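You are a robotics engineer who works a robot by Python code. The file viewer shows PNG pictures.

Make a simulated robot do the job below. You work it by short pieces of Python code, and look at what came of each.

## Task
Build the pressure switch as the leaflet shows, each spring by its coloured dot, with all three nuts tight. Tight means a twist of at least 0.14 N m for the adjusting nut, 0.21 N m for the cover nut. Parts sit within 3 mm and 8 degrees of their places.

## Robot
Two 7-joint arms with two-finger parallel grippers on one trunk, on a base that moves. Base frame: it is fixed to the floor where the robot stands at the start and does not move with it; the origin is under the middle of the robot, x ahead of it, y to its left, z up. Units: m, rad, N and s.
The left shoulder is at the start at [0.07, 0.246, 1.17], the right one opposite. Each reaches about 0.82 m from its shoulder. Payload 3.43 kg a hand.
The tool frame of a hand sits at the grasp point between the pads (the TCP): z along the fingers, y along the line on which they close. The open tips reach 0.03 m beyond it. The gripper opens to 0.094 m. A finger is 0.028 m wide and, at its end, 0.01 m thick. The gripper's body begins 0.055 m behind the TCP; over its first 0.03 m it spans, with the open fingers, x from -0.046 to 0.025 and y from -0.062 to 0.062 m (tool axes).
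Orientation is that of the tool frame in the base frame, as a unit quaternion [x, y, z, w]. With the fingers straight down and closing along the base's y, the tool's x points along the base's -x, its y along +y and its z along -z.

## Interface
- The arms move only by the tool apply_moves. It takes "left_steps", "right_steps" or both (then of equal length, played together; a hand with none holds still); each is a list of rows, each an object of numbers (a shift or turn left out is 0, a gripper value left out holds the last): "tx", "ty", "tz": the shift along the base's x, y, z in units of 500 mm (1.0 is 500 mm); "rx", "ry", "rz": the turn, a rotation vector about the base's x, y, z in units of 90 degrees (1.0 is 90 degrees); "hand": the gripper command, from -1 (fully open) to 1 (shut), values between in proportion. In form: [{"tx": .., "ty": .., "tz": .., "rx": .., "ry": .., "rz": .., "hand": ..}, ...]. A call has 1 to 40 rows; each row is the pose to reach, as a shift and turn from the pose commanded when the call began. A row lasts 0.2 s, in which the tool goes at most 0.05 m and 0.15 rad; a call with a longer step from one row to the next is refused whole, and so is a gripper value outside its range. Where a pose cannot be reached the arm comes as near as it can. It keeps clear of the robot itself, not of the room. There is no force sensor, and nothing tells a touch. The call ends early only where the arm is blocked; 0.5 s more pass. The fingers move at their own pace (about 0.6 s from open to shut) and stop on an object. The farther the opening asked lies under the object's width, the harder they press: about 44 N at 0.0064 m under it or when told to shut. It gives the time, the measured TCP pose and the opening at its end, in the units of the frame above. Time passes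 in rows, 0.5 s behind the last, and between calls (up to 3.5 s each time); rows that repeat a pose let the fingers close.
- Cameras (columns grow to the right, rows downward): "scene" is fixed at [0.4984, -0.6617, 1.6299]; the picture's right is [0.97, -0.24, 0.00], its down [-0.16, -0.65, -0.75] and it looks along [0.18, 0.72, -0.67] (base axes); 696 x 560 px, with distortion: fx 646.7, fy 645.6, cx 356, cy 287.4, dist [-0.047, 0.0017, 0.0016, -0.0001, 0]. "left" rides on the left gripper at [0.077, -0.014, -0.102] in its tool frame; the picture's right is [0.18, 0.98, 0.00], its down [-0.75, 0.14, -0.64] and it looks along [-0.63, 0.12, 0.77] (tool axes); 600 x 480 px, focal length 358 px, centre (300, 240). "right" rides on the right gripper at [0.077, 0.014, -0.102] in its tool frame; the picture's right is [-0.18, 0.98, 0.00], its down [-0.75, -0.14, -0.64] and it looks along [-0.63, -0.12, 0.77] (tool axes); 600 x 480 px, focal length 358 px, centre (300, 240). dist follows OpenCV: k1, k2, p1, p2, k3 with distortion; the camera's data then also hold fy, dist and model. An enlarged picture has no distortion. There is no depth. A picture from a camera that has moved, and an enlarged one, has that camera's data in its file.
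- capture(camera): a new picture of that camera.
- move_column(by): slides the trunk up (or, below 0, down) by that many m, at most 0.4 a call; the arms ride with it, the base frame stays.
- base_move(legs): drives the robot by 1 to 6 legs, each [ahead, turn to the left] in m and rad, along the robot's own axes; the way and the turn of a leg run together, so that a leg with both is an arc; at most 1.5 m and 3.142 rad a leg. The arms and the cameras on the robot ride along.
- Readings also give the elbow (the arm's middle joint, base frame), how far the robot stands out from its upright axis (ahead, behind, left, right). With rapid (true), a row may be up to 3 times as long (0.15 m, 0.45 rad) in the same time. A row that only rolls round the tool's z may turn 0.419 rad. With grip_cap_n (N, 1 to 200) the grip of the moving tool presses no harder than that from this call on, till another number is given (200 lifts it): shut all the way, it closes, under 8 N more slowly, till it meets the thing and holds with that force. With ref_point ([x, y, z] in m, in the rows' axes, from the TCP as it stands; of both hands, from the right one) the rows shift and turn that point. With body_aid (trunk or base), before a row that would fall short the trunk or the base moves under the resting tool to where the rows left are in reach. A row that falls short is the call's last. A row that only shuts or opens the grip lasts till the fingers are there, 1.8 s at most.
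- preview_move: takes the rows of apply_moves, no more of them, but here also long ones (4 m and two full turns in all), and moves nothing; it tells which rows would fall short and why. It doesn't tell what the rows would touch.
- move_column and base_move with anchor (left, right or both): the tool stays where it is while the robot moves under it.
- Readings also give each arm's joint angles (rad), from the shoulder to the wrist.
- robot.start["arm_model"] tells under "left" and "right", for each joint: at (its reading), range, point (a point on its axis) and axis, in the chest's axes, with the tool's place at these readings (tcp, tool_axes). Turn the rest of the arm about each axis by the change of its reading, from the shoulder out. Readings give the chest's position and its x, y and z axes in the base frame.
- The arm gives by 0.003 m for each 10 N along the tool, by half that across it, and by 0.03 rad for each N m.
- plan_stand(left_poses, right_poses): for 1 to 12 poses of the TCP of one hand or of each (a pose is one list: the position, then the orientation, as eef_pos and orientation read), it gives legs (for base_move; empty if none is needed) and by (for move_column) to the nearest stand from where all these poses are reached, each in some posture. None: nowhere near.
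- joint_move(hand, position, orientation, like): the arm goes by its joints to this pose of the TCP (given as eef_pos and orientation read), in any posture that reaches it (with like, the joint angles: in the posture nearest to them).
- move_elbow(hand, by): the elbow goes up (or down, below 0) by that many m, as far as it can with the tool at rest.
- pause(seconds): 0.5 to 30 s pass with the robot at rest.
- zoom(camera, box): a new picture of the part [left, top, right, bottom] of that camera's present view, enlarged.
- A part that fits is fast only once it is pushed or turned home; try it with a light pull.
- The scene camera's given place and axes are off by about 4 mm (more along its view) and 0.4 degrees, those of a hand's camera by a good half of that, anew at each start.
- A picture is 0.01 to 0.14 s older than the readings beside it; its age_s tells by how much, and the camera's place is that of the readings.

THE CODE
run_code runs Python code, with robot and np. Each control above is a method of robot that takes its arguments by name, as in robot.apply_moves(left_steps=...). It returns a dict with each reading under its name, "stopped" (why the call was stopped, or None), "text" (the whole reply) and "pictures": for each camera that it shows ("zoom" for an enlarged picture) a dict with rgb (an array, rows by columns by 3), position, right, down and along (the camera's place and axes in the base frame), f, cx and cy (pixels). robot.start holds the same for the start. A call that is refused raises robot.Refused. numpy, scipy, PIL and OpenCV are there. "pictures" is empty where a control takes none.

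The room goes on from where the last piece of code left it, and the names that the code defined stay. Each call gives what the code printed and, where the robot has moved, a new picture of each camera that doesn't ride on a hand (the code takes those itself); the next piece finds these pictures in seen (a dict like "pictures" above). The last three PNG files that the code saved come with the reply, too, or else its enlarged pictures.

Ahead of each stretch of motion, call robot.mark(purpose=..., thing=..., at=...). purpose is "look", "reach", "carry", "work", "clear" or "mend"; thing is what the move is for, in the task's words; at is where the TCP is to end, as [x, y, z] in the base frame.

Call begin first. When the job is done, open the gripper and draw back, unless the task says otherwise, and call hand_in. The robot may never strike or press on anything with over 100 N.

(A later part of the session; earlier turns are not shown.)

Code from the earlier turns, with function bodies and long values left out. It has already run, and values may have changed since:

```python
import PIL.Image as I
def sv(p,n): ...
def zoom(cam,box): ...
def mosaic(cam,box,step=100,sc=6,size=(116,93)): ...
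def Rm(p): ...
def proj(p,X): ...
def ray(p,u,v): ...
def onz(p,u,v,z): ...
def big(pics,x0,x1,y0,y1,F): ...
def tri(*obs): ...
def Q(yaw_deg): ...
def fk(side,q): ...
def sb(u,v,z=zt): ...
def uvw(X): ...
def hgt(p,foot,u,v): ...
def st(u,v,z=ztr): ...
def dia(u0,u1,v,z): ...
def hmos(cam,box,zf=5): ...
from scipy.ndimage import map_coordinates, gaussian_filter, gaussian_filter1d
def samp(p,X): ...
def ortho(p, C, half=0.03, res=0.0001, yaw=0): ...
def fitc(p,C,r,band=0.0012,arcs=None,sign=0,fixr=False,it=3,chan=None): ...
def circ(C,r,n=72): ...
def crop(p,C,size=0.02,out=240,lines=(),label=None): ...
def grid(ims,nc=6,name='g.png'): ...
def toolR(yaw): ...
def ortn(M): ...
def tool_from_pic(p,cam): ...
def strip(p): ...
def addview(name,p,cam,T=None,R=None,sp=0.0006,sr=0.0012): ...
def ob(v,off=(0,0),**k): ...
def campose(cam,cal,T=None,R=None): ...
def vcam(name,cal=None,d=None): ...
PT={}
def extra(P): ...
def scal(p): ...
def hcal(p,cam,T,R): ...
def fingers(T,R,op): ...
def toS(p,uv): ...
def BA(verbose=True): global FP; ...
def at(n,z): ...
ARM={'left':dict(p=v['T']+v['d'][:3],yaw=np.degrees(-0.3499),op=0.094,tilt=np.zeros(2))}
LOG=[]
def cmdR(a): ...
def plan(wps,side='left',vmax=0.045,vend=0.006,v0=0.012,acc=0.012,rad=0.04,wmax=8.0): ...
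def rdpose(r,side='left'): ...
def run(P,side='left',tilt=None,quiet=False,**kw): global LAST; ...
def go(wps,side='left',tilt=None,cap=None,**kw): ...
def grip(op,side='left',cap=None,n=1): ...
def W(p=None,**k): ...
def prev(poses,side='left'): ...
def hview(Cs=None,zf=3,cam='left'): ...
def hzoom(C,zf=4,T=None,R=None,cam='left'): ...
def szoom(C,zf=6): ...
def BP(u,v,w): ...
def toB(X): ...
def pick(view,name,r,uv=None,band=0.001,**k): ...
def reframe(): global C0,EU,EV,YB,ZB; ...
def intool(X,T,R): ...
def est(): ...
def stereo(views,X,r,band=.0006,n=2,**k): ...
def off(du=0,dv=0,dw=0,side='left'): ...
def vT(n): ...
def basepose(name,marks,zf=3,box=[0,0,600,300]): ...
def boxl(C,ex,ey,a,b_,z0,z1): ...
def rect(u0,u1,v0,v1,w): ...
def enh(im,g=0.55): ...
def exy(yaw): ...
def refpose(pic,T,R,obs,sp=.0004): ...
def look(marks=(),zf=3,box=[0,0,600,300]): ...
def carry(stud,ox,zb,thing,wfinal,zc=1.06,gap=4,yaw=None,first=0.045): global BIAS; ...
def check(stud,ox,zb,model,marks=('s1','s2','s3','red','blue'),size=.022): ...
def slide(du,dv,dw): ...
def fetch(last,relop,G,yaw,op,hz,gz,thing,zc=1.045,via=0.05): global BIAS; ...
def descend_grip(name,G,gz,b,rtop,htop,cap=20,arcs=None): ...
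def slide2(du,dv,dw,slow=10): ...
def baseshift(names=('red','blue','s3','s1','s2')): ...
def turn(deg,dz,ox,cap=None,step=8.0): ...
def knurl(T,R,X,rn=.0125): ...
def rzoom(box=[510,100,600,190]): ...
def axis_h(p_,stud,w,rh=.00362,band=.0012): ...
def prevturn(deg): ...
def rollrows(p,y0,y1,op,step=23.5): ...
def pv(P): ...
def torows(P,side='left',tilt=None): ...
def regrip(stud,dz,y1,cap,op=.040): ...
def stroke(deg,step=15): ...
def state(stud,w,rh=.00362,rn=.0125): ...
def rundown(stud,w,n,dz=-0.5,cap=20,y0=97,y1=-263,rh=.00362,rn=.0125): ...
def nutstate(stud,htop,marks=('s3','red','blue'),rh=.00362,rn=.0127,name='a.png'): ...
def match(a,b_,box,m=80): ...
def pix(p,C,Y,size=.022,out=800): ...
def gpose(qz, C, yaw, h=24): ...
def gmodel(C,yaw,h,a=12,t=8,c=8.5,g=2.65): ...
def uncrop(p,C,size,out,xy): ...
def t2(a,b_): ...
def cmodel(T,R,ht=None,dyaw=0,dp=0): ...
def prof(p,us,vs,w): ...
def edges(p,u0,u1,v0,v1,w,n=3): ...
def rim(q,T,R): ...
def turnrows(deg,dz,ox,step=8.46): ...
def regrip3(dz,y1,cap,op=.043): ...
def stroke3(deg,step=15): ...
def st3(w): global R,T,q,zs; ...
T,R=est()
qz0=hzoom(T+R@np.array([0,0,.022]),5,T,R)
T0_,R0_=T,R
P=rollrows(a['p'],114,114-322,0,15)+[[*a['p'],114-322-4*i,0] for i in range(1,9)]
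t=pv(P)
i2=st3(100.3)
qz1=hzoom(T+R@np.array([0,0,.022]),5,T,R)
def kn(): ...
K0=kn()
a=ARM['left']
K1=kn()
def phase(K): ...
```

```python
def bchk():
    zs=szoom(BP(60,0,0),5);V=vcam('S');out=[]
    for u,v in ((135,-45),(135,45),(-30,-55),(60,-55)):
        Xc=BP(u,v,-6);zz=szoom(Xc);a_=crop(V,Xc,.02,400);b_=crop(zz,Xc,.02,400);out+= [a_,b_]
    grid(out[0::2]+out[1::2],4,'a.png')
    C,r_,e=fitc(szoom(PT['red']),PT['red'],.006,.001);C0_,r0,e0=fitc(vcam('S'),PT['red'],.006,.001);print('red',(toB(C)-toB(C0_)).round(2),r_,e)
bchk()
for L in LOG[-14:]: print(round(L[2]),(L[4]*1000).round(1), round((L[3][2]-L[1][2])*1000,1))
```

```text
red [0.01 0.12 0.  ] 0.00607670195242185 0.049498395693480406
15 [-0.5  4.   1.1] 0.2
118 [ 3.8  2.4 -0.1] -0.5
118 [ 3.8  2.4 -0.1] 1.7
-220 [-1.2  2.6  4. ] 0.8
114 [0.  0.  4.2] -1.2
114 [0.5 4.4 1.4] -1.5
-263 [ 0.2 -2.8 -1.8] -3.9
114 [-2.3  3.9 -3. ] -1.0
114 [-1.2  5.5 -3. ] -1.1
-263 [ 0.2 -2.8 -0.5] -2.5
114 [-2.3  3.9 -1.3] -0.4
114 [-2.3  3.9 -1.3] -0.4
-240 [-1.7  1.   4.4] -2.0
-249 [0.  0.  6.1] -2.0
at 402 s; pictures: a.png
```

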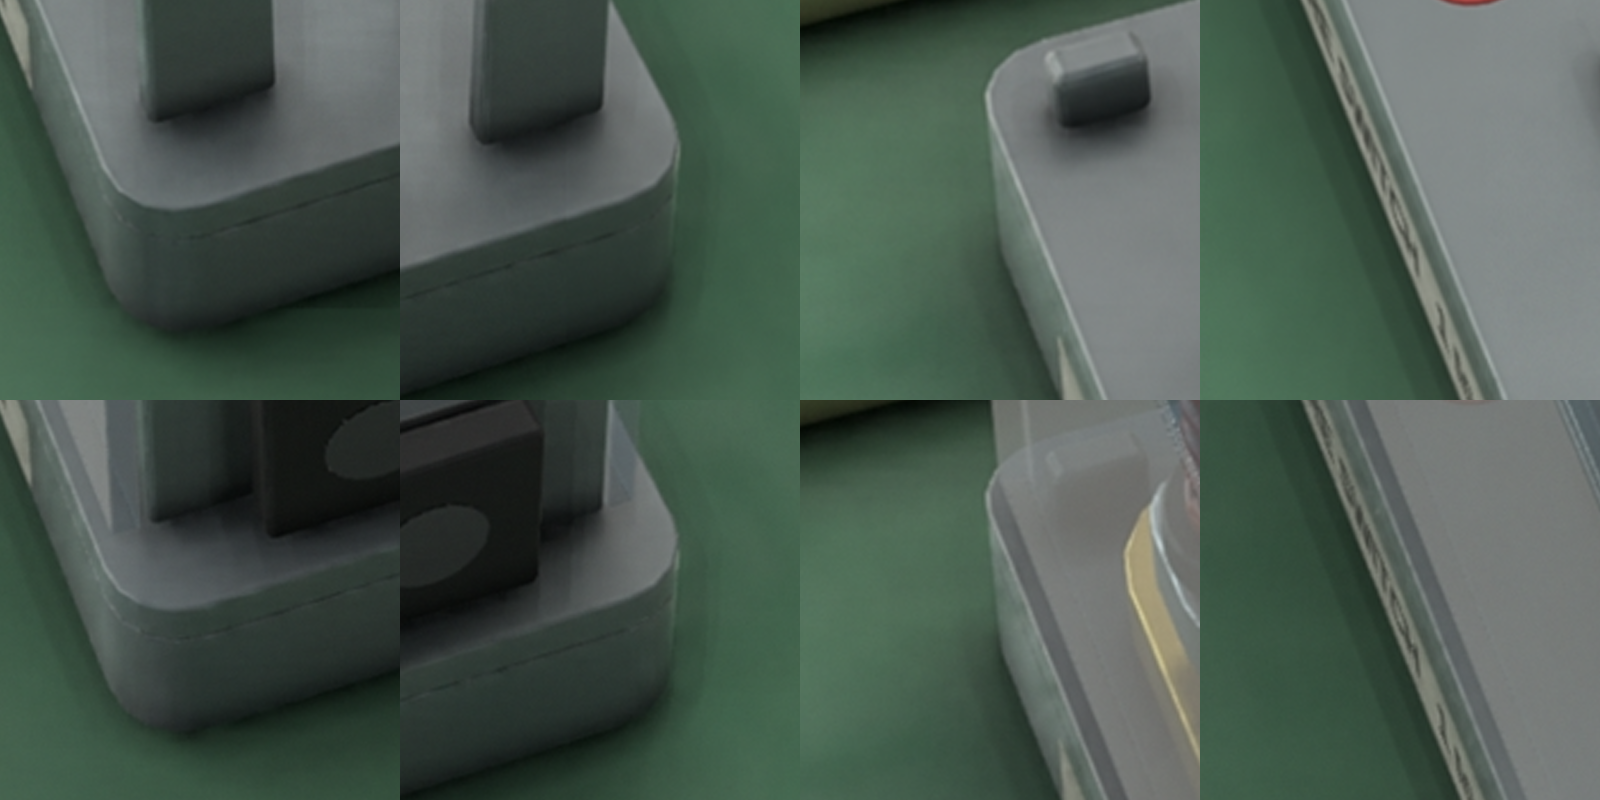

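```python
a=ARM['left'];run([[*a['p'],a['yaw']-3*i,0] for i in (1,2,3,4)])
K2=kn();I.fromarray(np.vstack([K1,K2])).resize((1400,800)).save('c.png');print(phase(K1),phase(K2))
q,T,R=look(('blue',))
```

```text
rows 4 cmd [ 0.6353 -0.11    1.0214] -261.0 err mm [-0.3  1.6 -2. ] mrad [ 0.  0. 14.] open 0.0286 q [1.682, 0.471, 1.534, 1.494, -0.841, -1.941, -2.538] chest 1.17
-0.6445160943907203 5.393160333466849
  blue ok [0.36 0.54] 6.07 0.041;
 bias [-0.79  0.28 -1.24] tilt [-0.3  1.3 15.3] tcp [100.64  -0.11 119.14]
at 403 s; pictures: scene, c.png
```

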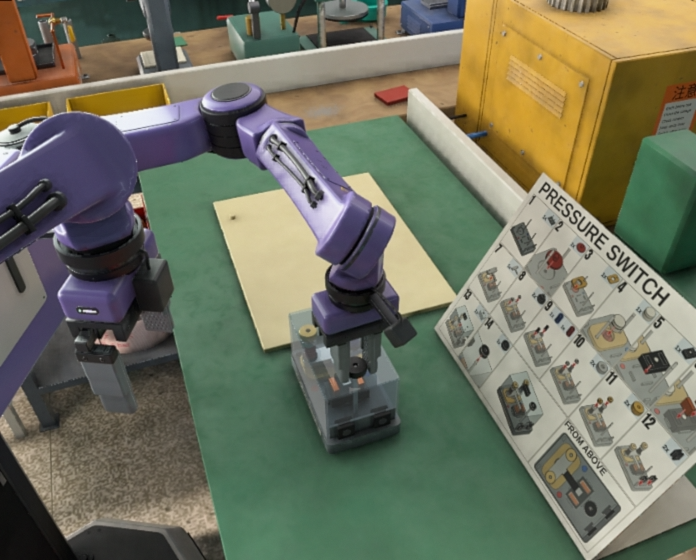

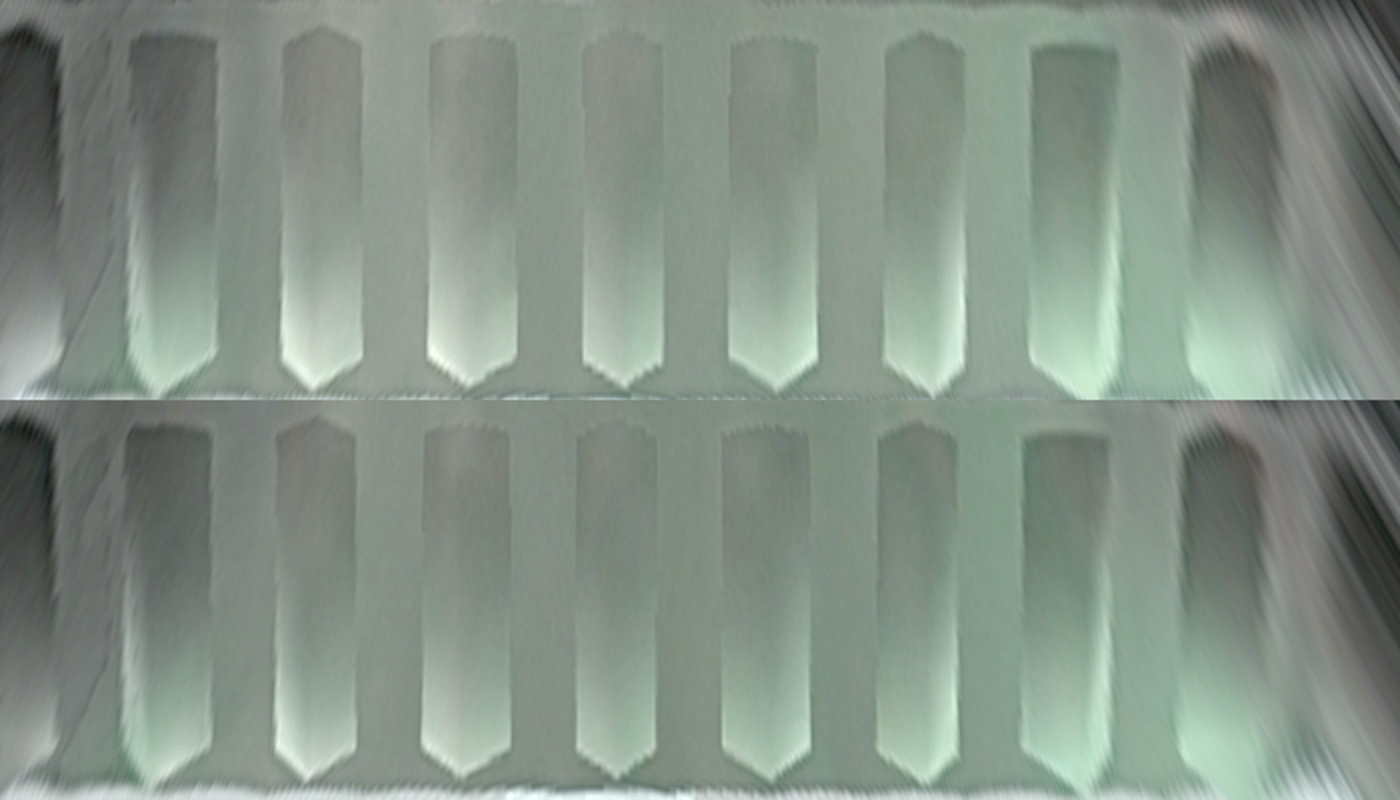

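```python
bchk()
zs=szoom(PT['s3']);print('scene',axis_h(zs,'s3',100.3))
```

```text
red [0.02 0.11 0.  ] 0.006079789299253939 0.05133532998935672
scene (np.float64(100.33), np.float64(0.12), 0.039)
at 403 s; pictures: a.png
```

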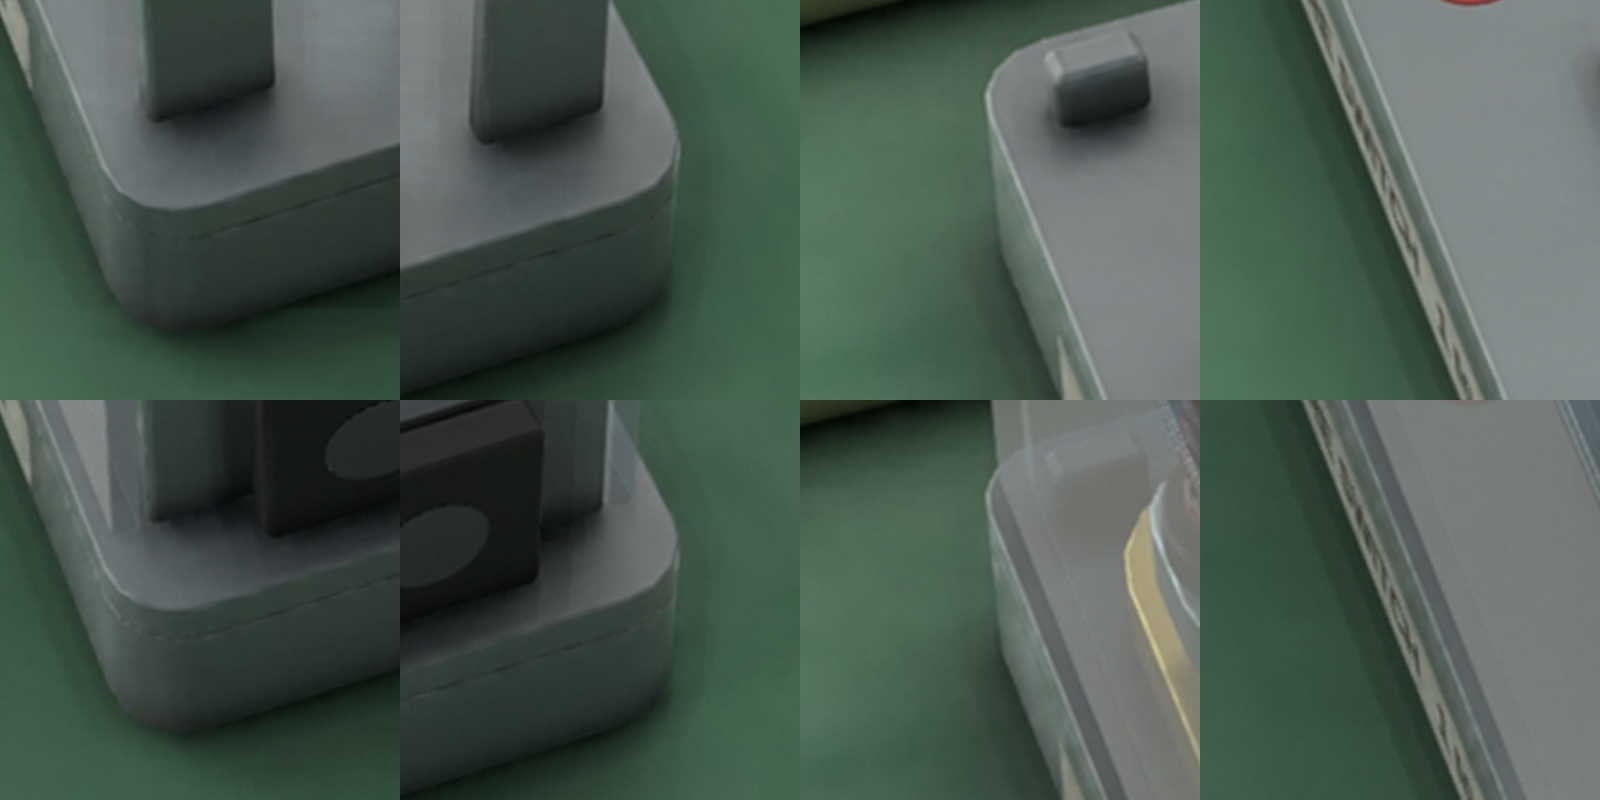

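```python
a=ARM['left'];P=[[*a['p'],a['yaw']-2.5*i,0] for i in (1,2)];t=pv(P);assert 'every row' in t,t
run(P)
K3=kn();I.fromarray(np.vstack([K2,K3])).resize((1400,800)).save('b.png')
```

```text
rows 2 cmd [ 0.6353 -0.11    1.0214] -266.0 err mm [-0.2 -0.8 -2.1] mrad [ 1.  1. 14.] open 0.0289 q [1.674, 0.469, 1.545, 1.492, -0.845, -1.951, -2.62] chest 1.17
at 404 s; pictures: scene, b.png
```

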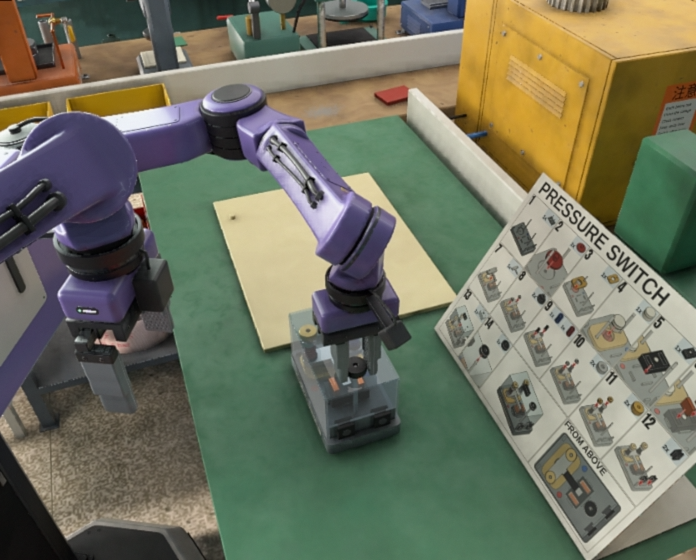

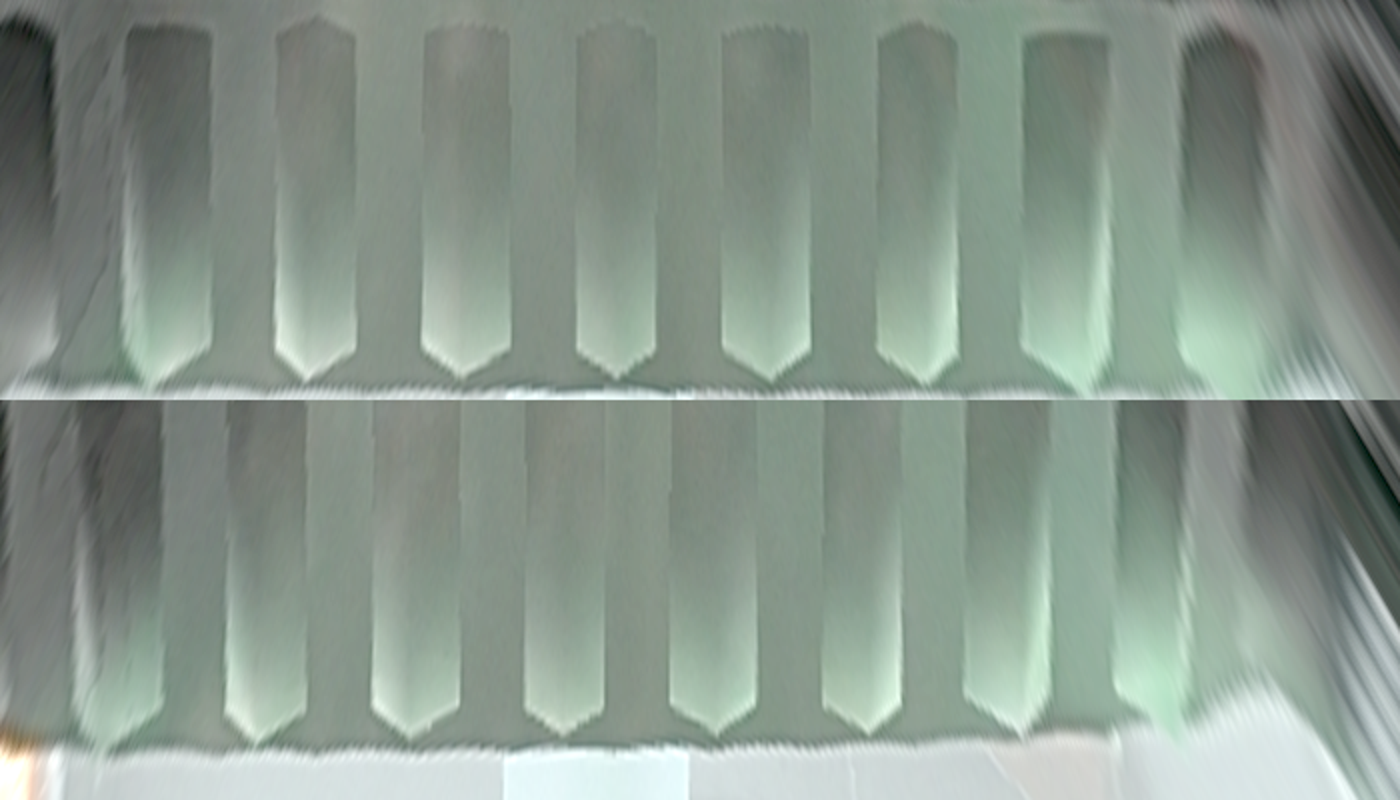

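```python
a=ARM['left'];p=a['p'].copy();end=np.array([0.53,0.10,1.17])
robot.mark(purpose='clear',thing='cover nut',at=end.tolist())
run([[*p,a['yaw'],.046]])
wps=[W(p+[0,0,.085],r=.04,v=.035),W(end,op=.094,yaw=-225)]
P=plan(wps);t=pv(P);assert 'every row' in t,t
run(P,grip_cap_n=200)
z1=zoom('scene',[265,285,425,465]);sv(z1,'a.png')
zr=zoom('right',[410,40,600,230]);sv(zr,'b.png')
zs=szoom(PT['s3']);print('cover nut',axis_h(zs,'s3',100.3))
for s_ in ('s1','s2'): print(s_,axis_h(szoom(PT[s_]),s_,80.9))
sv(szoom(BP(110,0,35)),'c.png')
```

```text
rows 1 cmd [ 0.6353 -0.11    1.0214] -266.0 err mm [0.  0.6 0. ] mrad [-0.  3.  1.] open 0.0457 q [1.674, 0.469, 1.548, 1.491, -0.841, -1.955, -2.632] chest 1.17
rows 10 cmd [0.53 0.1  1.17] -225.0 err mm [-1.2  1.4 -1.8] mrad [-3.  3.  1.] open 0.092 q [2.36, 1.164, 1.328, 2.143, -0.222, -2.271, -1.747] chest 1.1702
cover nut (np.float64(100.33), np.float64(0.09), 0.045)
s1 (np.float64(80.9), np.float64(0.05), 0.002)
s2 (np.float64(80.8), np.float64(0.02), 0.034)
at 407 s; pictures: scene, a.png, b.png, c.png
```

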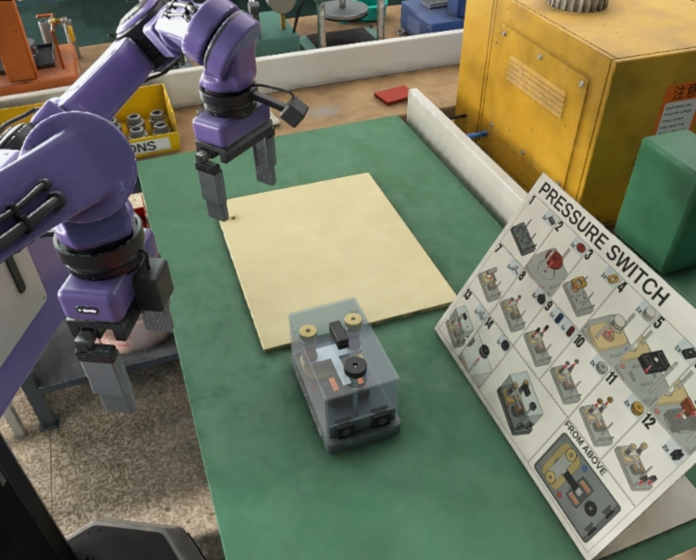

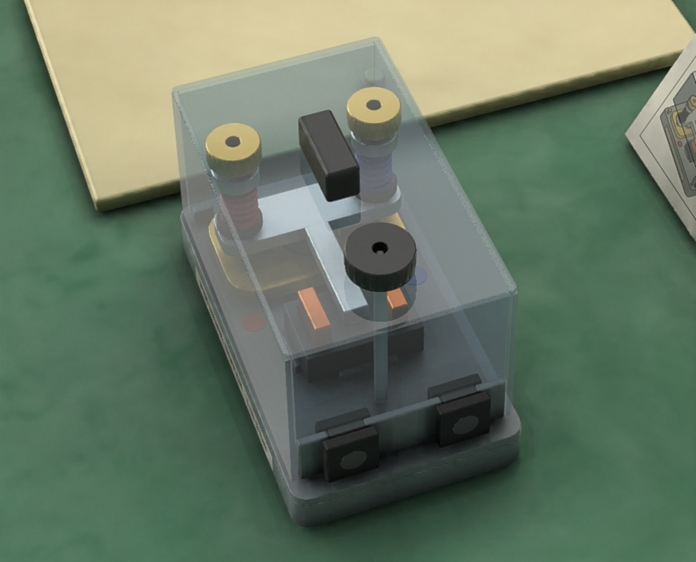

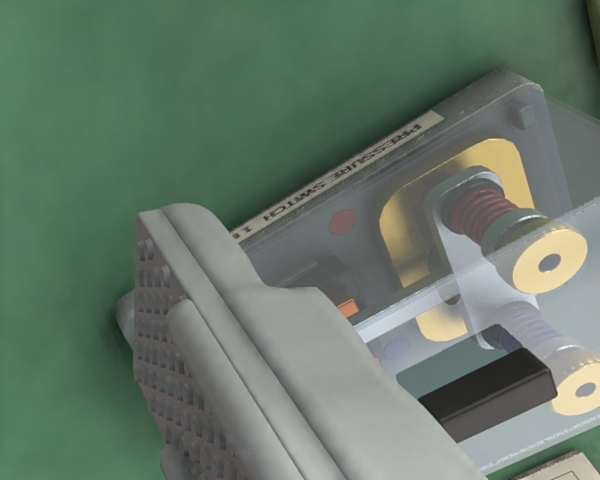

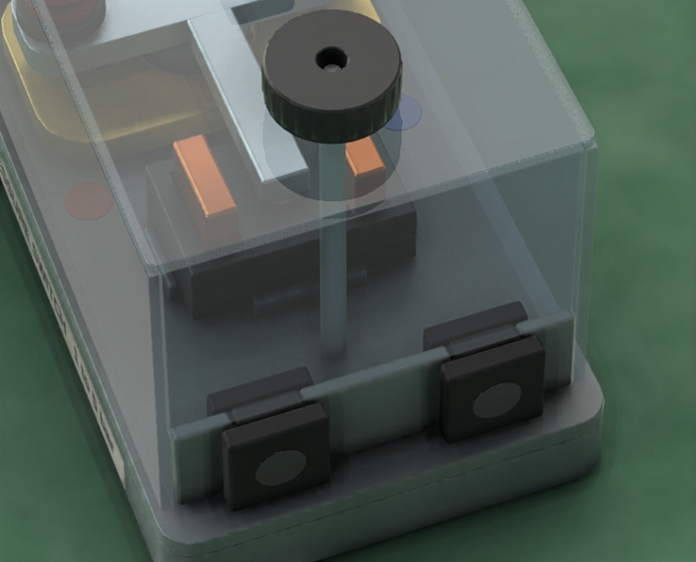

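Request:
hand_in()

```text
Handed in.
```

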